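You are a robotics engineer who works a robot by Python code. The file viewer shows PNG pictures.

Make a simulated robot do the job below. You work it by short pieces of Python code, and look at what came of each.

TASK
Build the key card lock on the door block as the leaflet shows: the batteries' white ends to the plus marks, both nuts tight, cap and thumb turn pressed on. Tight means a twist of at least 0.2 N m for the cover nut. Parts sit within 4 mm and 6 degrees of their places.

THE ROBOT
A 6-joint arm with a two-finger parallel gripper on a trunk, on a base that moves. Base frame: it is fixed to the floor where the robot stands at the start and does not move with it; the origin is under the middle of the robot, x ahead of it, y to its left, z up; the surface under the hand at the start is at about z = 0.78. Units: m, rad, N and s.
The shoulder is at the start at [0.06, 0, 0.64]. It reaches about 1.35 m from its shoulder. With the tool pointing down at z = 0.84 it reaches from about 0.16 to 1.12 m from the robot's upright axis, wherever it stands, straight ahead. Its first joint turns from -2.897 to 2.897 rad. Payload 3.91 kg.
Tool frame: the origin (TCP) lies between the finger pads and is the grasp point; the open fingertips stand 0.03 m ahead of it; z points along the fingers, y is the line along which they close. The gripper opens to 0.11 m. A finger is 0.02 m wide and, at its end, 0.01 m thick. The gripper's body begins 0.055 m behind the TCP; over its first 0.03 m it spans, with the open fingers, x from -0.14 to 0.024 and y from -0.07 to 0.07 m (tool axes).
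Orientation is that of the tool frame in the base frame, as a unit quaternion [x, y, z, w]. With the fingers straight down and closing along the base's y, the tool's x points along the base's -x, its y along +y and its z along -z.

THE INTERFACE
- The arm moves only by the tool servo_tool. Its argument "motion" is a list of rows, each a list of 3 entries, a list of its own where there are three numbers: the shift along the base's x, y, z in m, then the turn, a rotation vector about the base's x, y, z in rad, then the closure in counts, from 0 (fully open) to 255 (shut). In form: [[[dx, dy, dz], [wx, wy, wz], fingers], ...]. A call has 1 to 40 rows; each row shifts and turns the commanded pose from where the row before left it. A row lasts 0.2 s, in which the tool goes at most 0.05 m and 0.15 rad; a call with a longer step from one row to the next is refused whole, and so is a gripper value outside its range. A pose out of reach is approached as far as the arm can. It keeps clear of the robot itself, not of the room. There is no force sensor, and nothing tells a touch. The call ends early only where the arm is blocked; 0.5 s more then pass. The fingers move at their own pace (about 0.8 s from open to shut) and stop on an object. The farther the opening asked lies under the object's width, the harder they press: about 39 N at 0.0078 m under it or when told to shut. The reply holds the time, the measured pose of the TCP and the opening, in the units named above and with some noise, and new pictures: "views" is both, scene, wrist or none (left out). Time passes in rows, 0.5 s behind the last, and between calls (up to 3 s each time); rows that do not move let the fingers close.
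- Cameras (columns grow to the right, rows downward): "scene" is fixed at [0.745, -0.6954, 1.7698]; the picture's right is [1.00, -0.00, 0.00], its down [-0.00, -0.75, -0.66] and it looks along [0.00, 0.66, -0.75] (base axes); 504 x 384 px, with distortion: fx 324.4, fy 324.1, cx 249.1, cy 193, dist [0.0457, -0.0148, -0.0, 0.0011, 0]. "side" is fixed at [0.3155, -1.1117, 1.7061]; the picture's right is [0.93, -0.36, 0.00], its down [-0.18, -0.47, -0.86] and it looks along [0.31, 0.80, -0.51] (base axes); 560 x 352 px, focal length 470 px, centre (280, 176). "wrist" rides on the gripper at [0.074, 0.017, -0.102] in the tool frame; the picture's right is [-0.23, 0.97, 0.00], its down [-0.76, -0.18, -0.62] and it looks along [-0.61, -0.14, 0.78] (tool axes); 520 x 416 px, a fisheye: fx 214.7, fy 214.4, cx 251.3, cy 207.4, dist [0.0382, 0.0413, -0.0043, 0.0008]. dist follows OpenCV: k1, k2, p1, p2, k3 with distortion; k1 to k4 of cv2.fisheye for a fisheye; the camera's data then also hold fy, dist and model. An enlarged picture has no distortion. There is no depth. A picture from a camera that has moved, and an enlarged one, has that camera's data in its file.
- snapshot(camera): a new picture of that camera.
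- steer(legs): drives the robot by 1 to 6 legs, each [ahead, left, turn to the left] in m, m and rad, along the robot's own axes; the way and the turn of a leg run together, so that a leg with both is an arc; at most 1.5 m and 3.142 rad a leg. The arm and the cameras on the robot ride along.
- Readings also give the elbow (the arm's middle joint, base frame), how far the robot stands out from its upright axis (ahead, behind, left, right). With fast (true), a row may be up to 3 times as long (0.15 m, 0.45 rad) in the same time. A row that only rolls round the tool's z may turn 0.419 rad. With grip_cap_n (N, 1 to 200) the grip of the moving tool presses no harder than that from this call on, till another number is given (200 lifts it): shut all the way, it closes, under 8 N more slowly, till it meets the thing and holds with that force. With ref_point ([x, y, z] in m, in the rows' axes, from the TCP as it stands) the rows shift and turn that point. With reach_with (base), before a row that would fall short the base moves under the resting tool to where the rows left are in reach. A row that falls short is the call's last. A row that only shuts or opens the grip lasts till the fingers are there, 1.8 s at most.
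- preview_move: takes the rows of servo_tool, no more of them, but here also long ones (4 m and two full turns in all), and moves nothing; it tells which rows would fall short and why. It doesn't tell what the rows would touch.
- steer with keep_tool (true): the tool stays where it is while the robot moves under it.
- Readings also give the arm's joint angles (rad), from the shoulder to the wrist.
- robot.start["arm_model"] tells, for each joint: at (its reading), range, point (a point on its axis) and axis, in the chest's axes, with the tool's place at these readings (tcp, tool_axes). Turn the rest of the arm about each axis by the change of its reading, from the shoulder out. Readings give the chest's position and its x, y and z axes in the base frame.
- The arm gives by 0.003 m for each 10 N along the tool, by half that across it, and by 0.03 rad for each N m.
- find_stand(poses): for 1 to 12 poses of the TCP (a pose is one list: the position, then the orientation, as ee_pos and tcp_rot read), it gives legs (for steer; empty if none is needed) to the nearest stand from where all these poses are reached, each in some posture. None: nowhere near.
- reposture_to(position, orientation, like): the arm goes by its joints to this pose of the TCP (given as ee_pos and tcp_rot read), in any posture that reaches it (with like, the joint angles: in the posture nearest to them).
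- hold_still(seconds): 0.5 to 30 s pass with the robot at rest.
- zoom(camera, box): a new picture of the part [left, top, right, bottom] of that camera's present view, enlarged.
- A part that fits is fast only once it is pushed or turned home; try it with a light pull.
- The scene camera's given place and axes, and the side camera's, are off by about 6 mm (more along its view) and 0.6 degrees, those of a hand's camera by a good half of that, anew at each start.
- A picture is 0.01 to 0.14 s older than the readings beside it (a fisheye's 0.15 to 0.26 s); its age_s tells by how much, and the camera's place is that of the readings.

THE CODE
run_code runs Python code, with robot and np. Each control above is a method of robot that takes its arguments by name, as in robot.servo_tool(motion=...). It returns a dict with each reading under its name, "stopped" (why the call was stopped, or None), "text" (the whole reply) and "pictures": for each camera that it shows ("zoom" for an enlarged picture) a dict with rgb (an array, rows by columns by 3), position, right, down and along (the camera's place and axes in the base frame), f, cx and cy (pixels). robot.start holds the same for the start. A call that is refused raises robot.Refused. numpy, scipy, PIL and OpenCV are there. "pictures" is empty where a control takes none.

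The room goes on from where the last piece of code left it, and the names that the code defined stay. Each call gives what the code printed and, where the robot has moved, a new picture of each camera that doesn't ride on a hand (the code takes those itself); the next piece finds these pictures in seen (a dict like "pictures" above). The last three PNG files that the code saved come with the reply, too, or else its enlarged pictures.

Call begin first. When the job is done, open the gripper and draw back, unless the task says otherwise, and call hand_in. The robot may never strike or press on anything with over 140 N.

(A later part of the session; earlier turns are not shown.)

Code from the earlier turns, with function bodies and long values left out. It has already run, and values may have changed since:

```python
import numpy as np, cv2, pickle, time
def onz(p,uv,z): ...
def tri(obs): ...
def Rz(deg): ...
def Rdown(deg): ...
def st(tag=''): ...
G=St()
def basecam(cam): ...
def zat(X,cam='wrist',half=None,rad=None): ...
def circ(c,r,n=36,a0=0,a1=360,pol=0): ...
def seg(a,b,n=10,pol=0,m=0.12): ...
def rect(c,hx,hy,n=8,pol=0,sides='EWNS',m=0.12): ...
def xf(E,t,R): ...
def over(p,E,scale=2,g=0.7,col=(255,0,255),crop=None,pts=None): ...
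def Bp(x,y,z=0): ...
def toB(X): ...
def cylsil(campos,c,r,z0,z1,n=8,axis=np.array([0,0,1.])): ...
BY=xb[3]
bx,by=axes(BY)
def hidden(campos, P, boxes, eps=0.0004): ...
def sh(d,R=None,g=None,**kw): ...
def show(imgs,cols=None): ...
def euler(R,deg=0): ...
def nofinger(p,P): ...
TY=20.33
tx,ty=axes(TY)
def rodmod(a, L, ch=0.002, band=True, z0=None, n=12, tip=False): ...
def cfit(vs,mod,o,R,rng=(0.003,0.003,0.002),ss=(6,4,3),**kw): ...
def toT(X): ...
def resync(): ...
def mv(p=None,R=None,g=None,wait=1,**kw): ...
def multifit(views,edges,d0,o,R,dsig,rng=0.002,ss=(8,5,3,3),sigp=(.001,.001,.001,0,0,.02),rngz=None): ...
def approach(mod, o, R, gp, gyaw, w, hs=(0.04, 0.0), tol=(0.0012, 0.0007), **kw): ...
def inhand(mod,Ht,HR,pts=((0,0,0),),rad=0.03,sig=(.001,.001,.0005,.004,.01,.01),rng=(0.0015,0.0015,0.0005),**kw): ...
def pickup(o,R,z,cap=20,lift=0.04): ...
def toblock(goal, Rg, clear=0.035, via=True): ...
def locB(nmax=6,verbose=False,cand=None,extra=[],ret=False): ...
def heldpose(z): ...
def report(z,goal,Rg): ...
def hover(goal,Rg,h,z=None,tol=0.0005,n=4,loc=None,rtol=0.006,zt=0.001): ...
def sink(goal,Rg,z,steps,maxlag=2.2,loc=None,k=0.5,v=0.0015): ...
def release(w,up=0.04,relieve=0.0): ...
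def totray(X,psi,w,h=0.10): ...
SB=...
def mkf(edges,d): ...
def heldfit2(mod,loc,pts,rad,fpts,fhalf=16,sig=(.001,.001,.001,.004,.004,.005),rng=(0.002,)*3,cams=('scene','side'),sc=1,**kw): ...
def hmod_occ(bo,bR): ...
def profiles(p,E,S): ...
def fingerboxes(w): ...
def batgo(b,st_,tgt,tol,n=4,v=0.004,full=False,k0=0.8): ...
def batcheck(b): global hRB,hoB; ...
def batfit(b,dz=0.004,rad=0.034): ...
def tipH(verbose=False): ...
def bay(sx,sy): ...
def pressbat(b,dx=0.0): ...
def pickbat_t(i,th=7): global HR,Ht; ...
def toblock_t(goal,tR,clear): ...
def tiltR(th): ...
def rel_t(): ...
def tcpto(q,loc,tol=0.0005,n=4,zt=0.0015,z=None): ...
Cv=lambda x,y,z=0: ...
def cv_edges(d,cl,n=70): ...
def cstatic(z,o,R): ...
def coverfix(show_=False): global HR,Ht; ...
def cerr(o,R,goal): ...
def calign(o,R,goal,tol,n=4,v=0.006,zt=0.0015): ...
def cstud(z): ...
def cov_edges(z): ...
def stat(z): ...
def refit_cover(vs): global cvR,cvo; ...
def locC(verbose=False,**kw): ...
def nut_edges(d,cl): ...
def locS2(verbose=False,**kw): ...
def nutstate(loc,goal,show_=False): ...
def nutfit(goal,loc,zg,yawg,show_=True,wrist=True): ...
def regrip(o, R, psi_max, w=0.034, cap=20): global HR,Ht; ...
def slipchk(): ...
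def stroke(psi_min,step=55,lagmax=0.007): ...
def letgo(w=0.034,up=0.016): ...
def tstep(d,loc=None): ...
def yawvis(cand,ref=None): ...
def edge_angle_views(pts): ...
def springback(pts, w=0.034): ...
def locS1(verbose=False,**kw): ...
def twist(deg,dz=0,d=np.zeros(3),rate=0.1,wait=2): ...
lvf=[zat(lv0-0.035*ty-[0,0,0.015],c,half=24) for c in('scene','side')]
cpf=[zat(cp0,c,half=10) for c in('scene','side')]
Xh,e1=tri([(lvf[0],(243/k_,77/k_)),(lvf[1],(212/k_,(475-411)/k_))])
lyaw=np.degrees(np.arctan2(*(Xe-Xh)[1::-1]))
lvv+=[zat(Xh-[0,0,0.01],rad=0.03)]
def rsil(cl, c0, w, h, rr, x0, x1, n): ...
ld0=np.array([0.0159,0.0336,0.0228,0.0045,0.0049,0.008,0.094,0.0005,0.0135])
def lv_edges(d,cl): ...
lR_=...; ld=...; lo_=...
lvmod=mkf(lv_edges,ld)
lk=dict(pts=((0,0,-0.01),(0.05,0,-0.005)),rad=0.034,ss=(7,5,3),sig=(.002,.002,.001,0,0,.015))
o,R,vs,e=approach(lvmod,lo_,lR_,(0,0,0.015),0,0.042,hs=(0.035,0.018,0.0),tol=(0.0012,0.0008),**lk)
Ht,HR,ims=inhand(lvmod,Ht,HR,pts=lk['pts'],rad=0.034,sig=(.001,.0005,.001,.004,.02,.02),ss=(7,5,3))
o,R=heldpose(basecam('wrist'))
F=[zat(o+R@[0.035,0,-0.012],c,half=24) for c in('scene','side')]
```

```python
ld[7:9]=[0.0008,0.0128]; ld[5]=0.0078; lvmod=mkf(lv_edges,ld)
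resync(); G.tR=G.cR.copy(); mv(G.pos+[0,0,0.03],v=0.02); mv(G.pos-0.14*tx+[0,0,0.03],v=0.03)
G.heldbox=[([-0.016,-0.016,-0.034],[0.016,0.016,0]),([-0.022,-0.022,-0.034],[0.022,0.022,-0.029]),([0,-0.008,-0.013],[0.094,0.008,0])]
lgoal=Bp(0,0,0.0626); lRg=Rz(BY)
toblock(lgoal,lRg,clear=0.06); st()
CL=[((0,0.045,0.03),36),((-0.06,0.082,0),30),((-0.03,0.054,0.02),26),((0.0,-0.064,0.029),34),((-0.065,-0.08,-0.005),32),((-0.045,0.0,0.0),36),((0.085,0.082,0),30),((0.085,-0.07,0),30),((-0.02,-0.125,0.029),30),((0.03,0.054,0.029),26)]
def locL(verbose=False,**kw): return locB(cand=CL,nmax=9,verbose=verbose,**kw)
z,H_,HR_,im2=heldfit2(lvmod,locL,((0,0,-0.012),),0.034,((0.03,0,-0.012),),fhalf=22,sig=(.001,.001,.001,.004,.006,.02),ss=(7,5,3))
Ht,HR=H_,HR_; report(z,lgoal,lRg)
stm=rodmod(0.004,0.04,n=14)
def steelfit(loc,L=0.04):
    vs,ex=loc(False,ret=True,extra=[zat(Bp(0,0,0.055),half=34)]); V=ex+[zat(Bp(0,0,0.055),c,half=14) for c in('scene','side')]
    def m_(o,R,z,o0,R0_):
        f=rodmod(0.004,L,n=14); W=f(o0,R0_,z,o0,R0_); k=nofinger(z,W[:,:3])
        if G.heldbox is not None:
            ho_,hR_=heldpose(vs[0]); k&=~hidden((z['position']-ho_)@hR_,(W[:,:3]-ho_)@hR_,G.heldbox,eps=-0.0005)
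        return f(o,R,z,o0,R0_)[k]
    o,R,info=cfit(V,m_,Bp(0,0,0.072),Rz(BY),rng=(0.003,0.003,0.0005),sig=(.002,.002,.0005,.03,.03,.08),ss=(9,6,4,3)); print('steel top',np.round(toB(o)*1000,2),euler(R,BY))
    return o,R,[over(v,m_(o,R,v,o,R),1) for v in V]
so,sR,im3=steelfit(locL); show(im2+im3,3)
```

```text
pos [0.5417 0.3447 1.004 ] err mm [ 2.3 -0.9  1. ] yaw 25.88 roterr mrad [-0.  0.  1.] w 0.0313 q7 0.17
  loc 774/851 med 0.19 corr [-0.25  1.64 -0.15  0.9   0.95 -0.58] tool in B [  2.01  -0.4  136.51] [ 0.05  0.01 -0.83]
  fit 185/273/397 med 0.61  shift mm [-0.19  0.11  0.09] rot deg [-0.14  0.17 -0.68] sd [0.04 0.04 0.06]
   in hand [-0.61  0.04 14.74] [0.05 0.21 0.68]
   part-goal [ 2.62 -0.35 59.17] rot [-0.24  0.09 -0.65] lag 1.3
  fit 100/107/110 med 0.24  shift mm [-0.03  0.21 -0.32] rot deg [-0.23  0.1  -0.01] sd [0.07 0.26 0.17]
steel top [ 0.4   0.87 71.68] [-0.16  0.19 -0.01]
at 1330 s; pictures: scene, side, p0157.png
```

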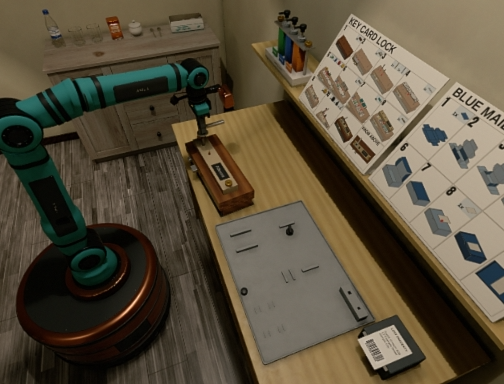

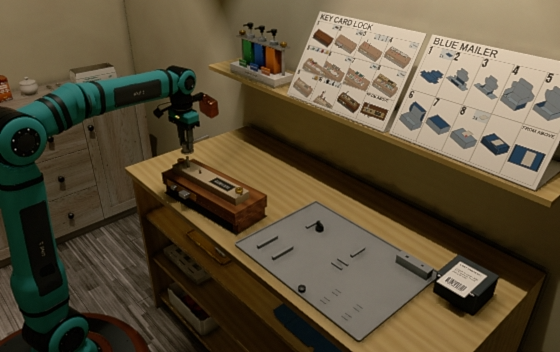

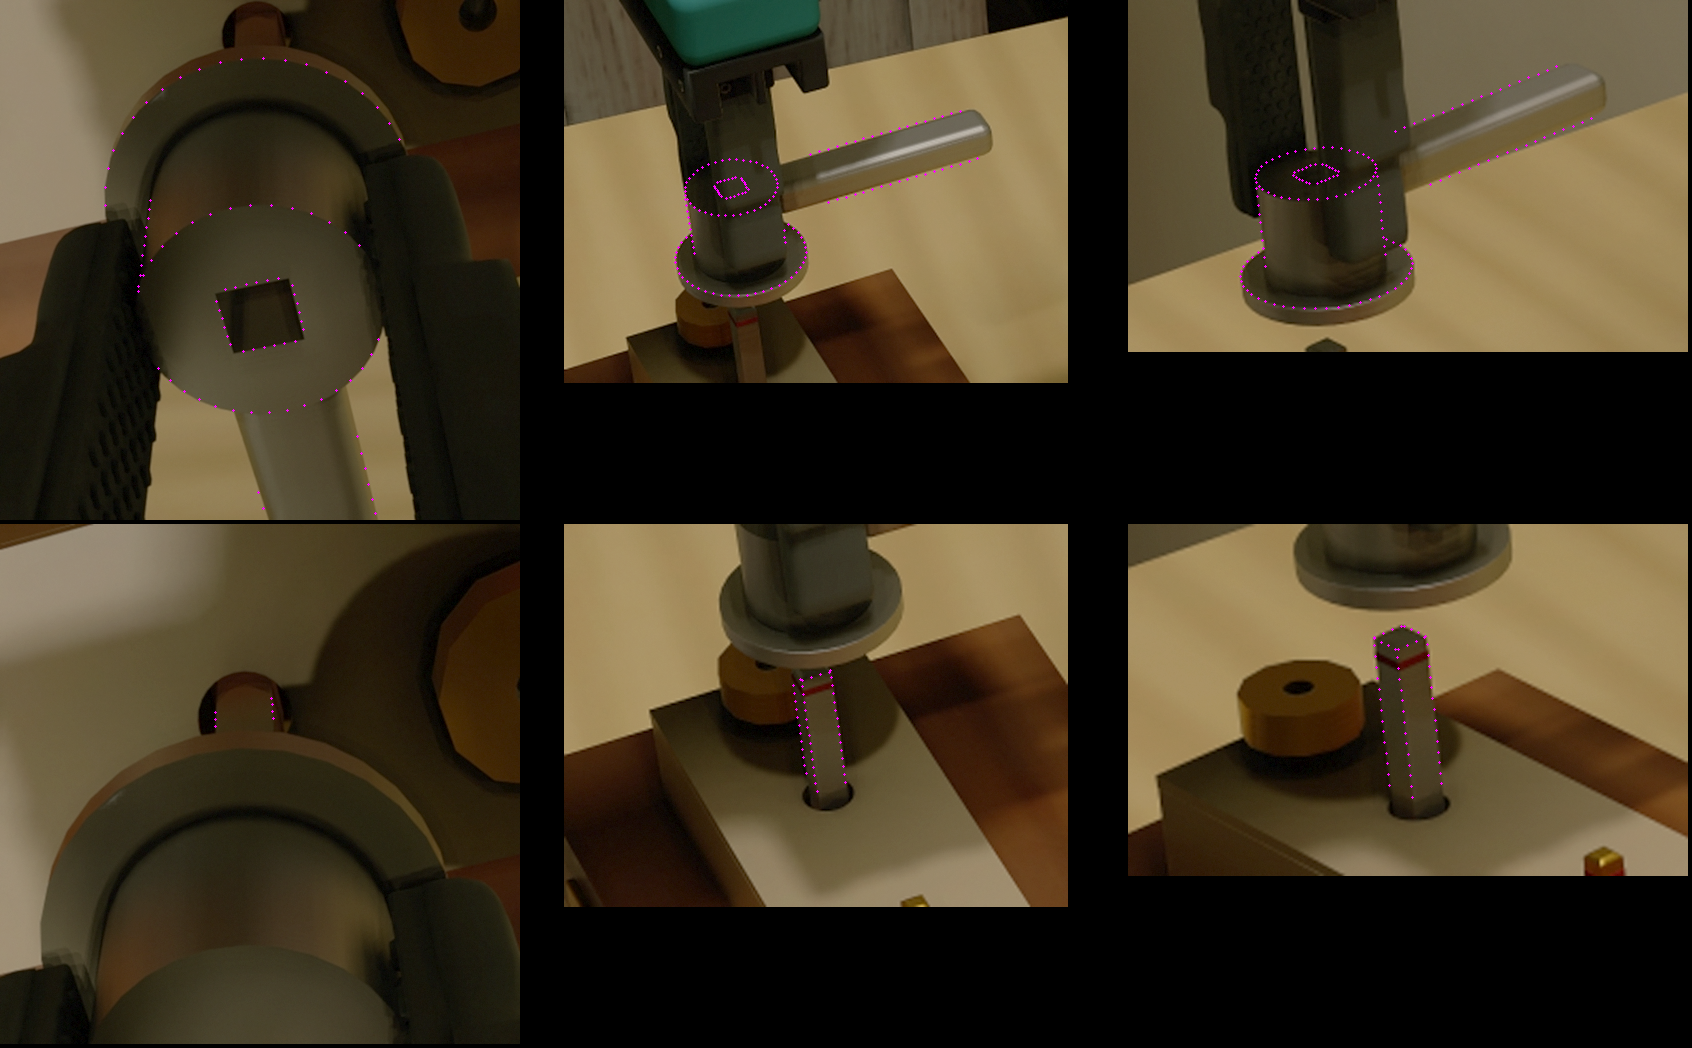

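```python
lgoal=Bp(0.0003,0.0006,0.0626)
z=hover(lgoal,lRg,0.046,z=z,loc=locL,tol=0.0005,n=5,zt=0.0013,rtol=0.006)
z=sink(lgoal,lRg,z,[0.002,0.002,0.003,0.004,0.006,0.008],loc=locL,maxlag=2.6,v=0.002)
show([over(zat(Bp(0,0,0.06),c,half=20),None,1.3,0.55) for c in('scene','side')],2)
```

```text
part-goal [ 2.32 -0.95 59.17] rot [-0.24  0.09 -0.65] lag 1.3
   part-goal [ 0.14  0.82 46.77] rot [-0.32  0.17 -0.13] lag 2.1
   part-goal [ 0.47 -0.94 45.66] rot [-0.24  0.18 -0.14] lag 1.5
   part-goal [-0.68 -0.5  46.11] rot [ 0.14  0.03 -0.13] lag 1.7
   part-goal [-0.49 -0.66 45.78] rot [ 0.19  0.08 -0.13] lag 1.4
   part-goal [-0.49 -0.65 45.76] rot [ 0.19  0.07 -0.13] lag 1.3
   part-goal [ 0.33  0.95 44.44] rot [ 0.19  0.08 -0.13] lag 2.0
   part-goal [-0.17  0.44 42.92] rot [ 0.1   0.06 -0.14] lag 2.4
   part-goal [-1.72 -0.2  39.43] rot [ 0.17  0.1  -0.14] lag 2.0
   part-goal [-0.09 -0.22 36.19] rot [ 0.14  0.07 -0.15] lag 2.7
   part-goal [-0.11 -1.1  30.16] rot [ 0.15  0.09 -0.13] lag 2.7
   part-goal [ 0.29 -0.09 22.03] rot [ 0.13  0.08 -0.16] lag 2.6
at 1343 s; pictures: scene, side, p0158.png
```

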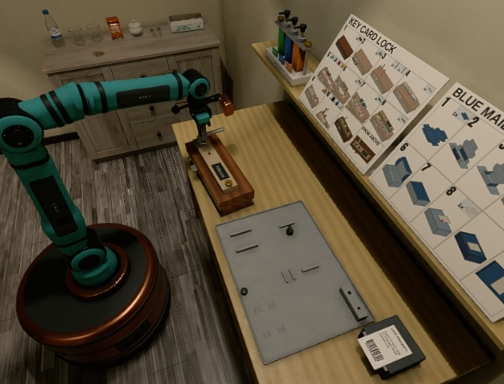

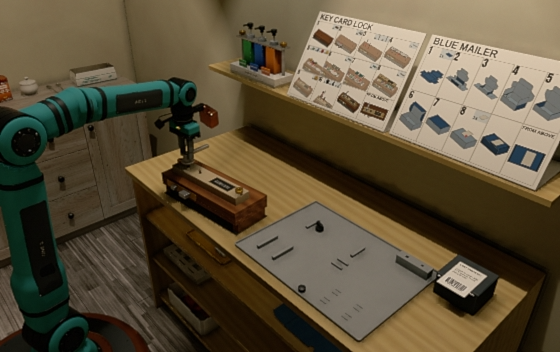

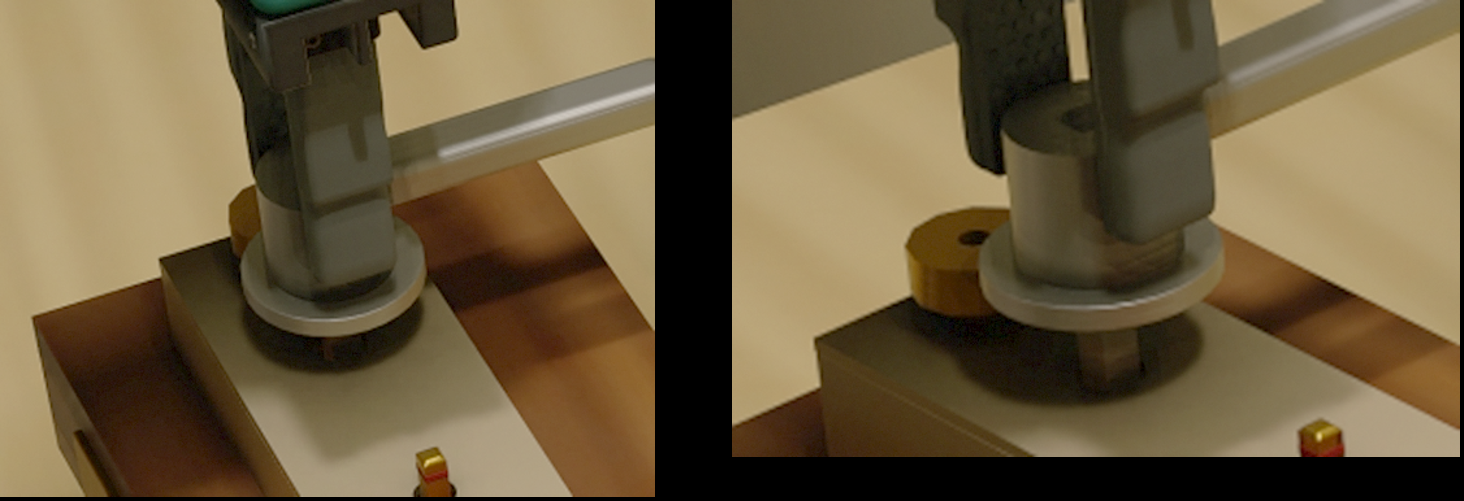

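```python
lgoal=Bp(0.0001,0.0002,0.0626)
z=sink(lgoal,lRg,z,[0.006,0.006,0.005,0.003,0.002,0.0015],loc=locL,maxlag=1.7,v=0.002)
z,H_,HR_,im2=heldfit2(lvmod,locL,((0,0,-0.012),),0.034,((0.03,0,-0.012),),fhalf=22,sig=(.001,.001,.001,.004,.006,.02),ss=(7,5,3))
Ht,HR=H_,HR_; report(z,lgoal,lRg); show(im2,3)
```

```text
part-goal [ 1.27  0.71 16.28] rot [ 0.13  0.06 -0.14] lag 2.8
   part-goal [0.39 0.56 9.56] rot [ 0.19  0.04 -0.14] lag 2.1
   part-goal [-0.6  -0.49  4.45] rot [ 0.19  0.07 -0.13] lag 2.0
   part-goal [-1.07 -0.63  0.92] rot [ 0.16  0.07 -0.12] lag 1.4
   part-goal [ 0.11 -0.27  0.41] rot [-0.17  0.01 -0.22] lag 2.9
   part-goal [0.49 0.45 0.4 ] rot [-0.24 -0.03 -0.23] lag 4.4
   stopped: lag
  loc 544/573 med 0.16 corr [-0.45  0.27  0.67 -0.41  0.35 -1.93] tool in B [-0.05  0.6  77.74] [ 0.05 -0.11 -0.41]
  fit 162/256/397 med 0.63  shift mm [-0.22 -0.03  0.25] rot deg [-0.   -0.24  0.14] sd [0.05 0.04 0.06]
   in hand [-0.63 -0.   14.74] [ 0.11 -0.22 -0.14]
   part-goal [0.5  0.41 0.4 ] rot [-0.35 -0.24 -0.1 ] lag 4.4
at 1350 s; pictures: scene, side, p0159.png
```

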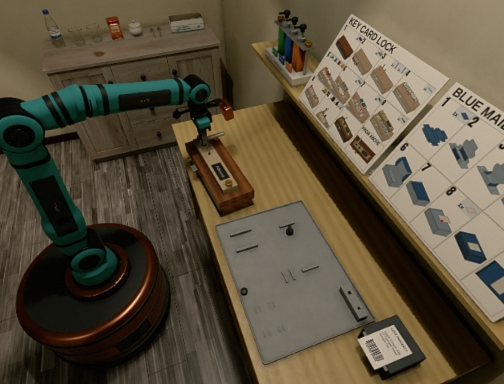

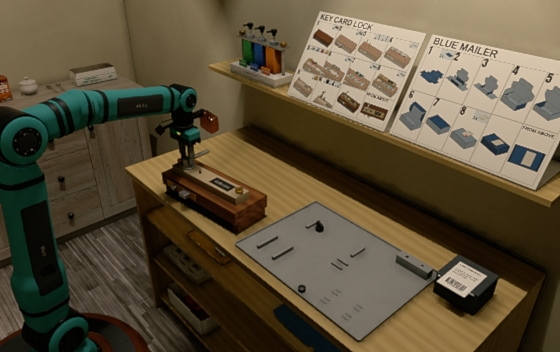

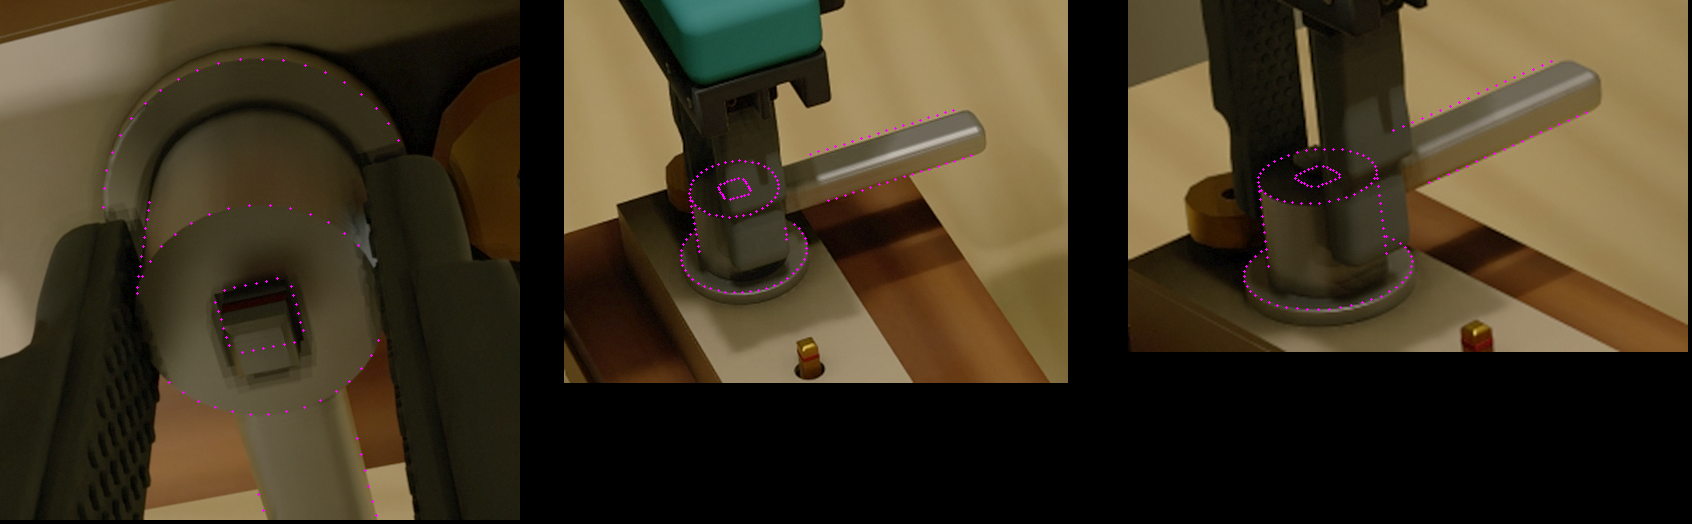

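```python
release(0.040,up=0.06,relieve=0.002); G.heldbox=None
SB+=[([-0.016,-0.016,0.028],[0.016,0.016,0.063]),([-0.0225,-0.0225,0.028],[0.0225,0.0225,0.034]),([0,-0.008,0.05],[0.094,0.008,0.063])]
def leverfit(loc,show_=False):
    o=Bp(0,0,0.063); vs,ex=loc(True,ret=True,extra=[zat(o-[0,0,0.012],rad=0.034),zat(o+0.05*bx,rad=0.04)]); V=ex+[zat(o+0.03*bx-[0,0,0.012],c,half=22) for c in('scene','side')]
    o,R,info=cfit(V,lvmod,o,Rz(BY),rng=(0.002,0.002,0.001),sig=(.001,.001,.001,.004,.006,.04),ss=(10,7,5,3)); print('lever',np.round(toB(o)*1000,2),euler(R,BY))
    return o,R,[over(v,lvmod(o,R,v,o,R),1) for v in V]
lvo,lvR,im=leverfit(locL)
so,sR,im3=steelfit(locL,L=0.008); show(im+im3,4)
```

```text
loc 761/833 med 0.18 corr [-0.44  0.88  0.3   1.62 -0.57  0.52] tool in B [ -0.3    0.69 137.3 ] [ 0.39  0.01 -0.35]
  fit 290/433/608 med 0.60  shift mm [ 0.12  0.04 -0.29] rot deg [-0.15  0.04 -0.18] sd [0.03 0.04 0.05]
lever [ 1.69  0.31 62.71] [-0.11  0.1  -0.18]
  fit 120/150/174 med 0.54  shift mm [ 0.1   0.24 -0.33] rot deg [-1.16  0.83 -1.33] sd [0.07 0.06 0.09]
steel top [ 1.21  0.5  71.92] [-0.66  1.26 -1.33]
at 1354 s; pictures: scene, side, p0160.png
```

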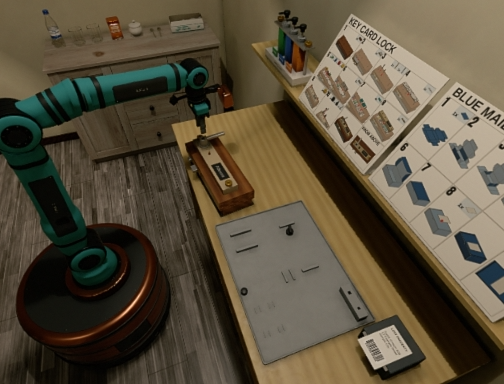

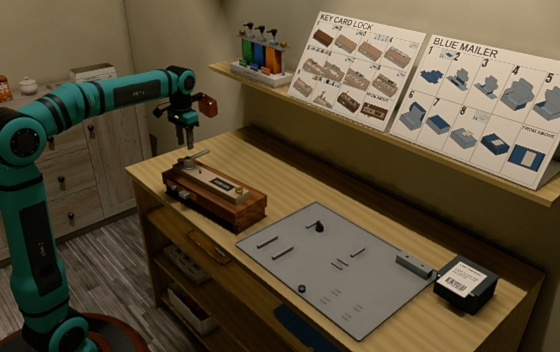

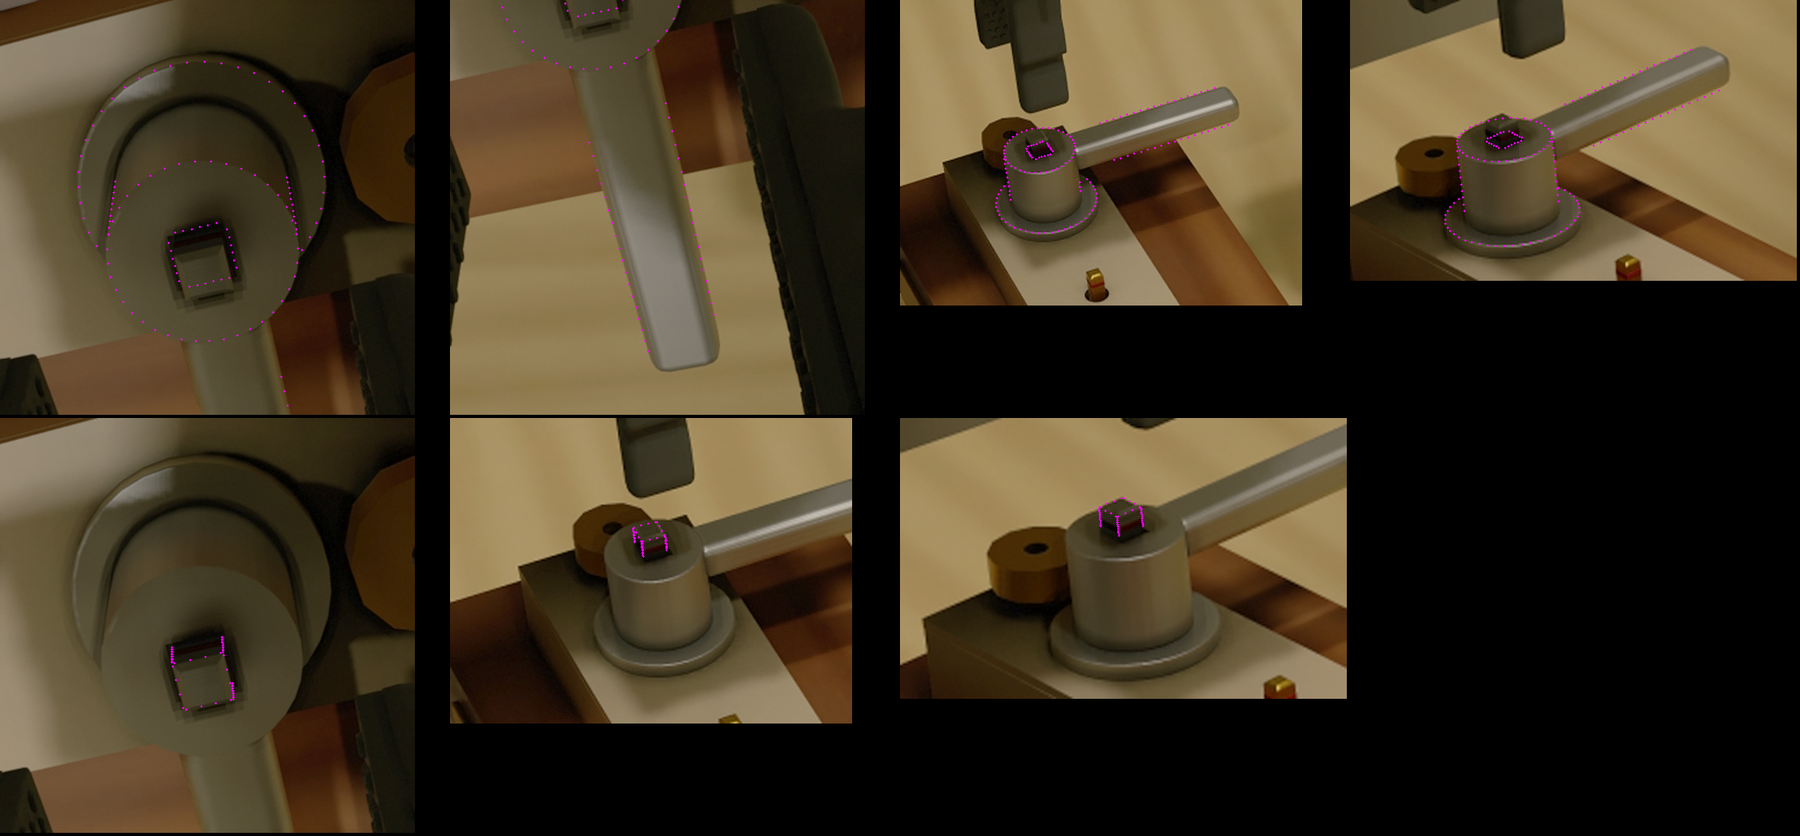

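```python
k_=1.065
Xc,e1=tri([(cpf[0],((1468-1200)/k_,192/k_)),(cpf[1],((1497-1200)/k_,(583-411)/k_))]); print(toT(Xc),e1)
totray(Xc+0.04*tx,TY,0.032,h=0.07); sh([0,0,0],wait=2)
cpv=[zat(Xc-[0,0,0.005],rad=0.02)]
mv(Xc+[0,0,0.055],wait=2); cpv+=[zat(Xc-[0,0,0.005],rad=0.02)]
cd0=np.array([0.011,0.014])
def cp_edges(d,cl):
    r,h=d[:2]; az=np.degrees(np.arctan2(cl[1],cl[0])); ob=np.hypot(cl[0],cl[1])/cl[2]
    E=[circ([0,0,-0.0003],r-0.0001,26,az+100,az+260),circ([0,0,-h+0.0003],r-0.0001,26,az-80,az+80)]
    if ob>0.3: E+=[cylsil(cl,[0,0,0],r,-h+0.001,-0.001,8)]
    return np.vstack(E)
cpo=Xc-[0,0,0.001]
show([over(z,xf(cp_edges(cd0,z['position']-cpo),cpo,np.eye(3)),1.1,0.5) for z in cpv+cpf]+[over(zat(Xc,rad=0.05),None,1.1,0.6)],3)
```

```text
[-0.0764 -0.1925  0.7975] [0.19, 0.19]
at 1365 s; pictures: scene, side, p0161.png
```

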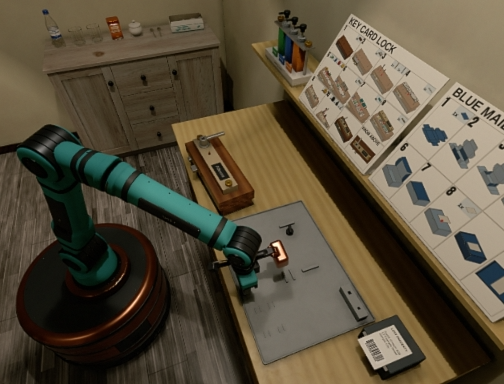

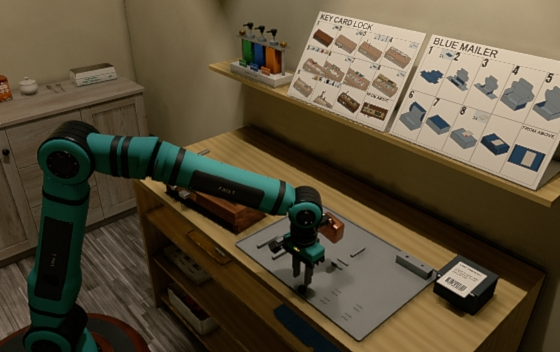

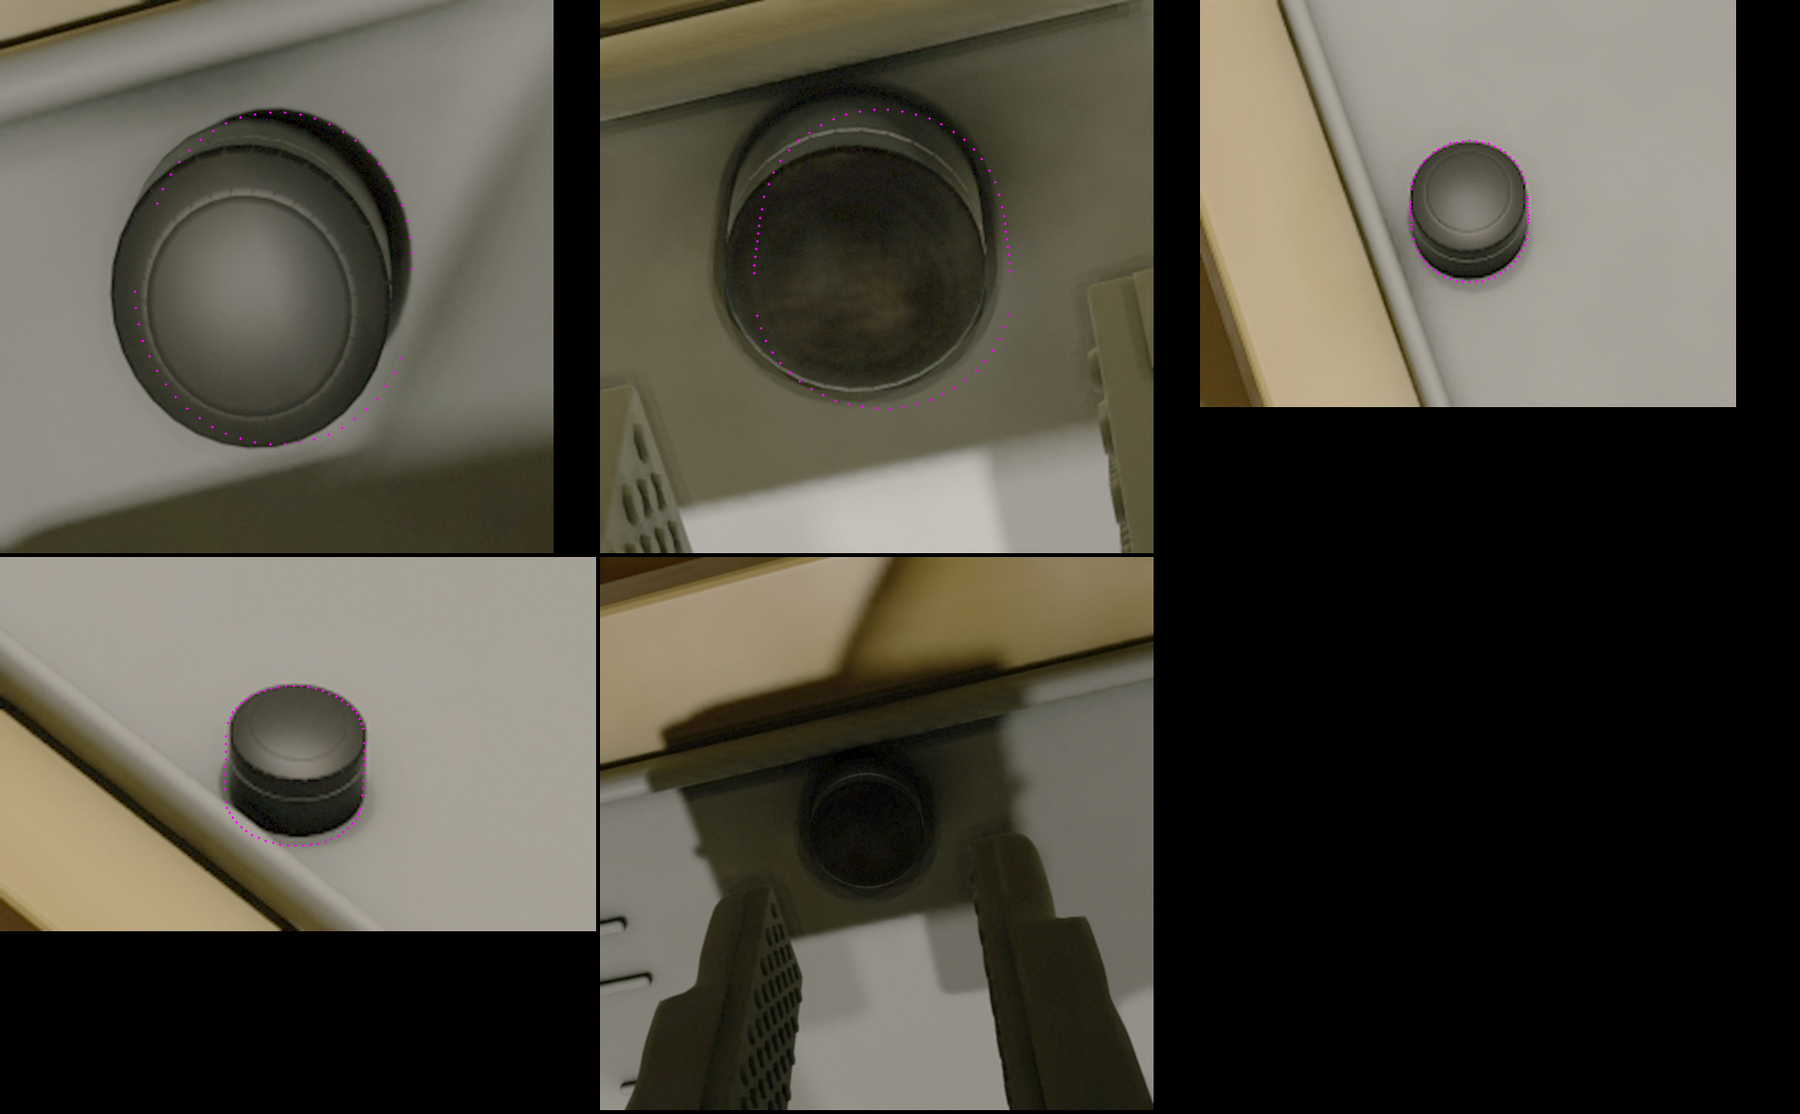

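```python
cd0=np.array([0.011,0.012,0.004])
def cp_edges(d,cl):
    r,h,hs=d[:3]; az=np.degrees(np.arctan2(cl[1],cl[0])); ob=np.hypot(cl[0],cl[1])/cl[2]
    E=[circ([0,0,-0.0003],r-0.0001,48),circ([0,0,-h+0.0003],r-0.0001,20,az-75,az+75)]
    if ob>0.3: E+=[cylsil(cl,[0,0,0],r,-h+0.001,-0.001,8)]
    return np.vstack(E)
cpo,cpR,cd,ims=multifit(cpv+cpf,cp_edges,cd0,Xc.copy(),np.eye(3),[.0004,.001,0],rng=0.003,rngz=0.0015,ss=(8,6,4,3),sigp=(.001,.001,.001,0,0,0))
print(toT(cpo)); rim=onz(cpv[0],(270/1.065,75/1.065),0.79); print('rim inner',toT(rim))
show(ims,4)
```

```text
t [-0.    0.25  0.25]
  t [-0.5   1.75  1.25]
  t [1.5  2.75 1.25]
fit inl 228/303/320 med 0.38 px
[ 0.7151 -0.2477  0.7976] [  0.     0.   -20.33] [11.01 12.41  4.  ] [0.02 0.12 0.  ]
[-0.0767 -0.1931  0.7976]
rim inner [-0.0905 -0.1893  0.79  ]
at 1365 s; pictures: p0162.png
```

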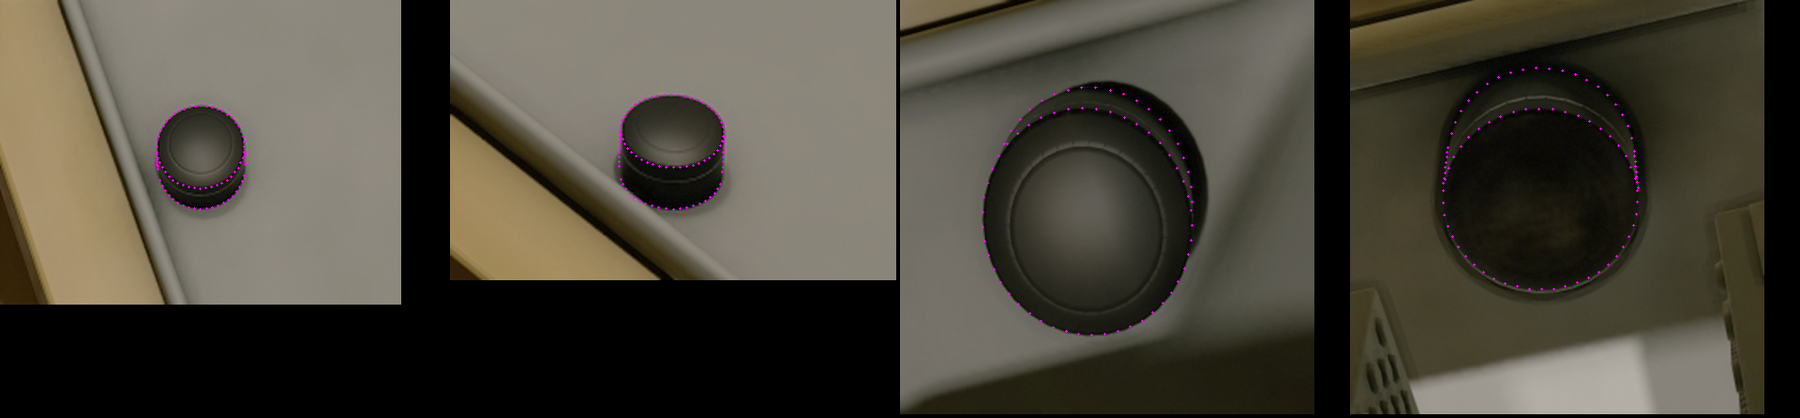

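```python
cd=np.array([0.011,0.012,0.004]); cpmod=mkf(cp_edges,cd)
pk=dict(rad=0.019,ss=(8,6,4,3),sig=(.002,.002,.001,0,0,0))
o,R,vs,e=approach(cpmod,cpo,Rz(TY),(0.0004,0,0.022),0,0.032,hs=(0.03,0.012,0.006,0.0),tol=(0.0009,0.0009),**pk); st()
im=[over(vs[0],cpmod(o,R,vs[0],o,R),1.0,0.5),over(zat(o,'side',half=14),None,1.0,0.5)]
Ht,HR=pickup(o,R,vs[0],cap=25,lift=0.04); Ht[1]=0
Ht,HR,ims=inhand(cpmod,Ht,HR,rad=0.019,sig=(.001,.0005,.001,.003,.005,0),ss=(7,5,3)); show(im+ims,3)
```

```text
fit 64/70/84 med 0.34  shift mm [-0.28 -0.03  0.53] rot deg [0. 0. 0.] sd [0.1  0.02 0.21]
   grasp err (tool axes) [ -0.73   1.48 -30.67] yaw 0.31
  fit 62/68/84 med 0.47  shift mm [-0.42 -0.14  0.69] rot deg [0. 0. 0.] sd [0.1  0.02 0.19]
   grasp err (tool axes) [  0.35   0.71 -11.19] yaw -0.24
  fit 63/71/84 med 0.56  shift mm [-0.19  0.05  0.17] rot deg [0. 0. 0.] sd [0.1  0.02 0.17]
   grasp err (tool axes) [-0.55 -0.61 -6.29] yaw 0.27
  fit 62/64/84 med 0.45  shift mm [-0.21  0.03  0.34] rot deg [0. 0. 0.] sd [0.1  0.02 0.17]
   grasp err (tool axes) [ 0.07  1.09 -0.35] yaw -0.29
  fit 61/71/84 med 0.50  shift mm [-0.09  0.07  0.14] rot deg [0. 0. 0.] sd [0.09 0.02 0.16]
   grasp err (tool axes) [-0.33  0.42  0.55] yaw 0.32
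 pos [ 0.7151 -0.2481  0.8185] err mm [-0.3  1.5  1.5] yaw 20.51 roterr mrad [-0.  1.  4.] w 0.0321 q7 -0.72
gripped w 0.0208
lifted w 0.0208
  fit 40/40/46 med 0.24  shift mm [ 0.76  0.14 -1.32] rot deg [ 0.07 -0.16  0.  ] sd [0.1  0.04 0.18]
   in hand [ 1.02  0.14 19.63] turned [ 0.07 -0.16  0.  ]
at 1373 s; pictures: scene, side, p0163.png
```

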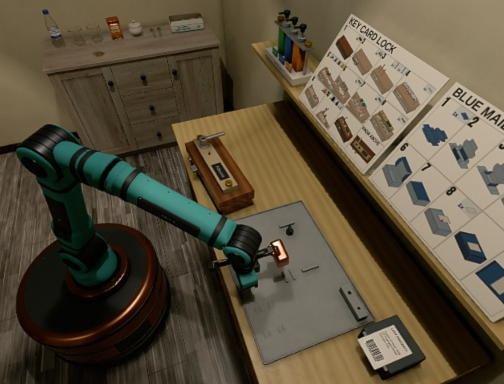

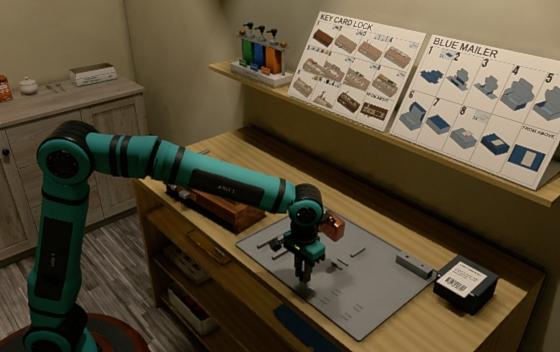

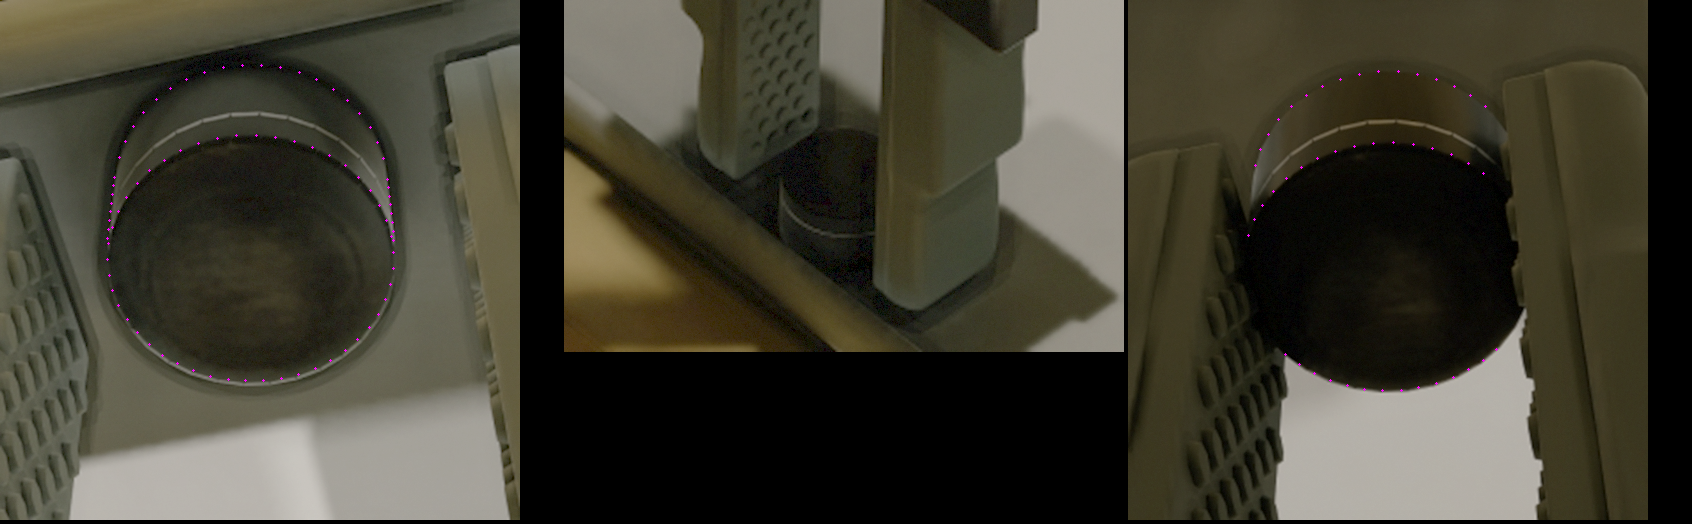

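```python
G.heldbox=[([-0.0105,-0.0105,-0.012],[0.0105,0.0105,0])]
HR=Rdown(0).T; Ht=np.array([0.0008,0.0,0.0202])
cgoal_=Bp(0.0012,0.0005,0.076); cRg=Rz(BY+90)
toblock(cgoal_,cRg,clear=0.03); st()
CK=[((0.0,-0.064,0.029),34),((-0.065,-0.08,-0.005),32),((0.085,-0.06,0),30),((-0.06,0.082,0),30),((0.085,0.082,0),30),((-0.045,0.0,0.0),36),((0.03,-0.04,0.029),30),((-0.03,-0.04,0.029),30),((-0.03,0.054,0.029),26)]
def locK(verbose=False,**kw): return locB(cand=CK,nmax=9,verbose=verbose,**kw)
z,H_,HR_,im2=heldfit2(cpmod,locK,((0,0,-0.005),),0.019,((0,0,-0.012),),fhalf=12,sig=(.001,.001,.001,.004,.006,0),ss=(7,5,3))
Ht=H_; report(z,cgoal_,cRg)
so,sR,im3=steelfit(locK,L=0.008); show(im2+im3,3)
```

```text
pos [0.5382 0.3463 0.9942] err mm [-2.1 -1.2  2.1] yaw 116.91 roterr mrad [-6. -1.  4.] w 0.0208 q7 -1.41
  loc 364/446 med 0.24 corr [ 0.24  1.3   0.14  1.75 -1.96 -0.66] tool in B [  0.37   2.15 126.56] [-0.35  0.07 90.15]
  fit 55/85/214 med 0.54  shift mm [ 0.06  0.28 -0.47] rot deg [ 0.01 -0.07  0.  ] sd [0.03 0.07 0.1 ]
   in hand [ 0.24 -0.07 21.17] [0.07 0.03 0.  ]
   part-goal [-0.69  1.31 29.39] rot [-0.27 -0.18  0.15] lag 2.4
  fit 117/149/152 med 0.53  shift mm [ 0.06  0.3  -0.52] rot deg [ 0.93  0.54 -0.96] sd [0.05 0.1  0.12]
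steel top [ 1.08  0.35 71.98] [ 1.08  0.06 -0.96]
at 1383 s; pictures: scene, side, p0164.png
```

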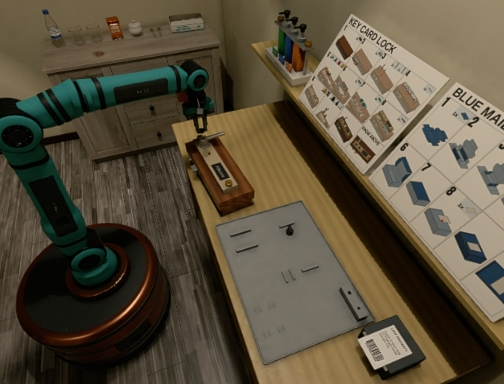

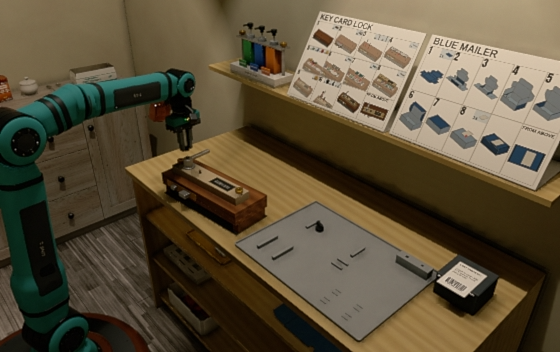

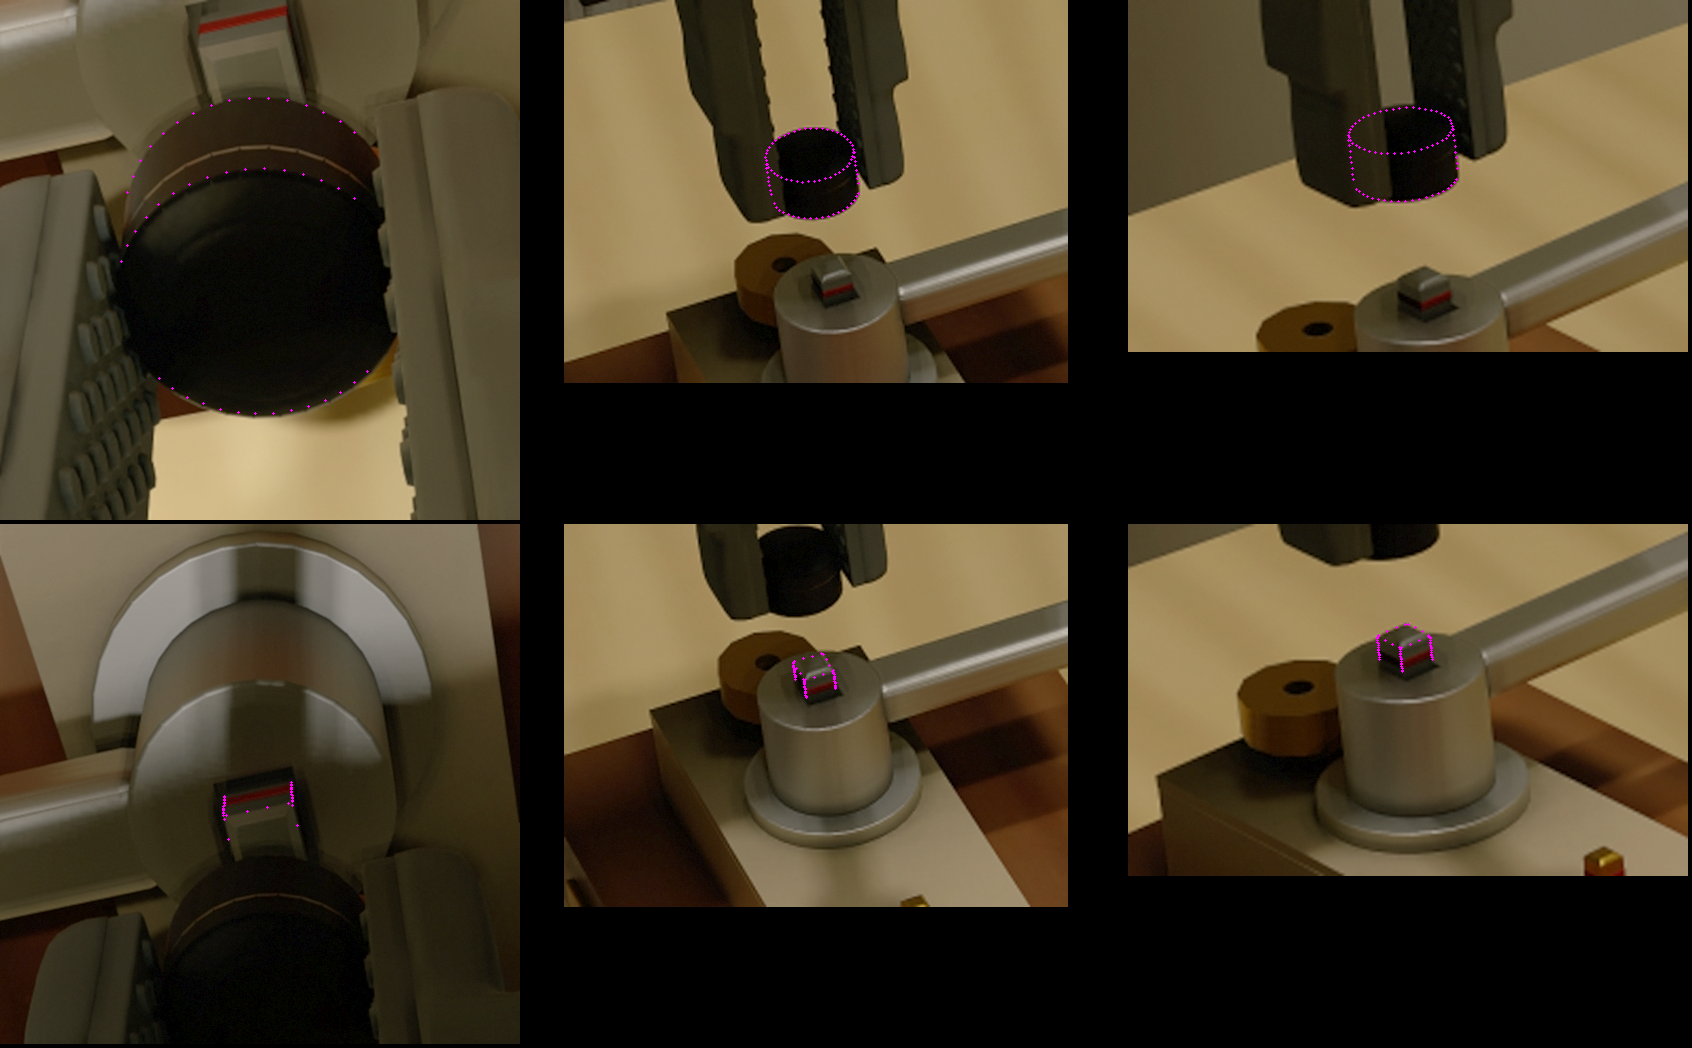

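```python
cgoal_=Bp(0.0011,0.0004,0.076); Ht=np.array([0.0003,-0.00005,0.0211])
z=hover(cgoal_,cRg,0.0108,z=z,loc=locK,tol=0.0004,n=6,zt=0.0012,rtol=0.03)
z,H_,HR_,im2=heldfit2(cpmod,locK,((0,0,-0.005),),0.019,((0,0,-0.012),),fhalf=12,sig=(.001,.001,.001,.004,.006,0),ss=(7,5,3))
z=sink(cgoal_,cRg,z,[0.002,0.002,0.002,0.002],loc=locK,maxlag=2.4)
z,H_,HR_,im3=heldfit2(cpmod,locK,((0,0,-0.005),),0.019,((0,0,-0.012),),fhalf=12,sig=(.001,.001,.001,.01,.02,0),ss=(7,5,3)); show(im2+im3,3)
```

```text
part-goal [-0.61  1.35 29.46] rot [-0.27 -0.18  0.15] lag 2.4
   part-goal [-0.2  -0.54 11.51] rot [-0.29 -0.09  0.14] lag 3.1
   part-goal [-0.15 -0.53 11.35] rot [-0.29 -0.12  0.13] lag 3.3
   part-goal [-0.22 -0.58 10.93] rot [-0.29 -0.11  0.13] lag 3.2
   part-goal [-0.23 -0.58 10.94] rot [-0.29 -0.11  0.13] lag 3.3
   part-goal [ 0.26  0.31 10.55] rot [-0.27 -0.05  0.12] lag 3.0
  loc 339/385 med 0.17 corr [-0.06 -0.34  0.86  1.22 -1.06 -0.84] tool in B [  1.29   1.11 107.65] [-0.25  0.17 90.12]
  fit 54/85/214 med 0.56  shift mm [ 0.02 -0.15  0.35] rot deg [ 0.01 -0.12  0.  ] sd [0.03 0.08 0.13]
   in hand [ 0.44  0.   20.75] [0.11 0.05 0.  ]
   part-goal [ 0.94 -0.25  9.76] rot [-0.3  -0.06  0.13] lag 4.2
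   part-goal [-0.22  1.47  7.31] rot [-0.25 -0.13  0.13] lag 3.8
   part-goal [-0.25 -0.21  5.78] rot [-0.21 -0.11  0.12] lag 4.3
   part-goal [ 0.08 -0.28  3.62] rot [-0.31 -0.07  0.13] lag 4.1
  loc 319/367 med 0.28 corr [ 0.11  0.77  0.04  1.39 -2.17 -0.16] tool in B [  1.11   0.53 100.72] [-0.3   0.19 90.13]
  fit 57/74/214 med 0.51  shift mm [ 0.01 -0.15  0.36] rot deg [-0.07 -0.21  0.  ] sd [0.04 0.09 0.14]
   in hand [ 0.44  0.01 20.74] [0.15 0.15 0.  ]
at 1392 s; pictures: scene, side, p0165.png
```

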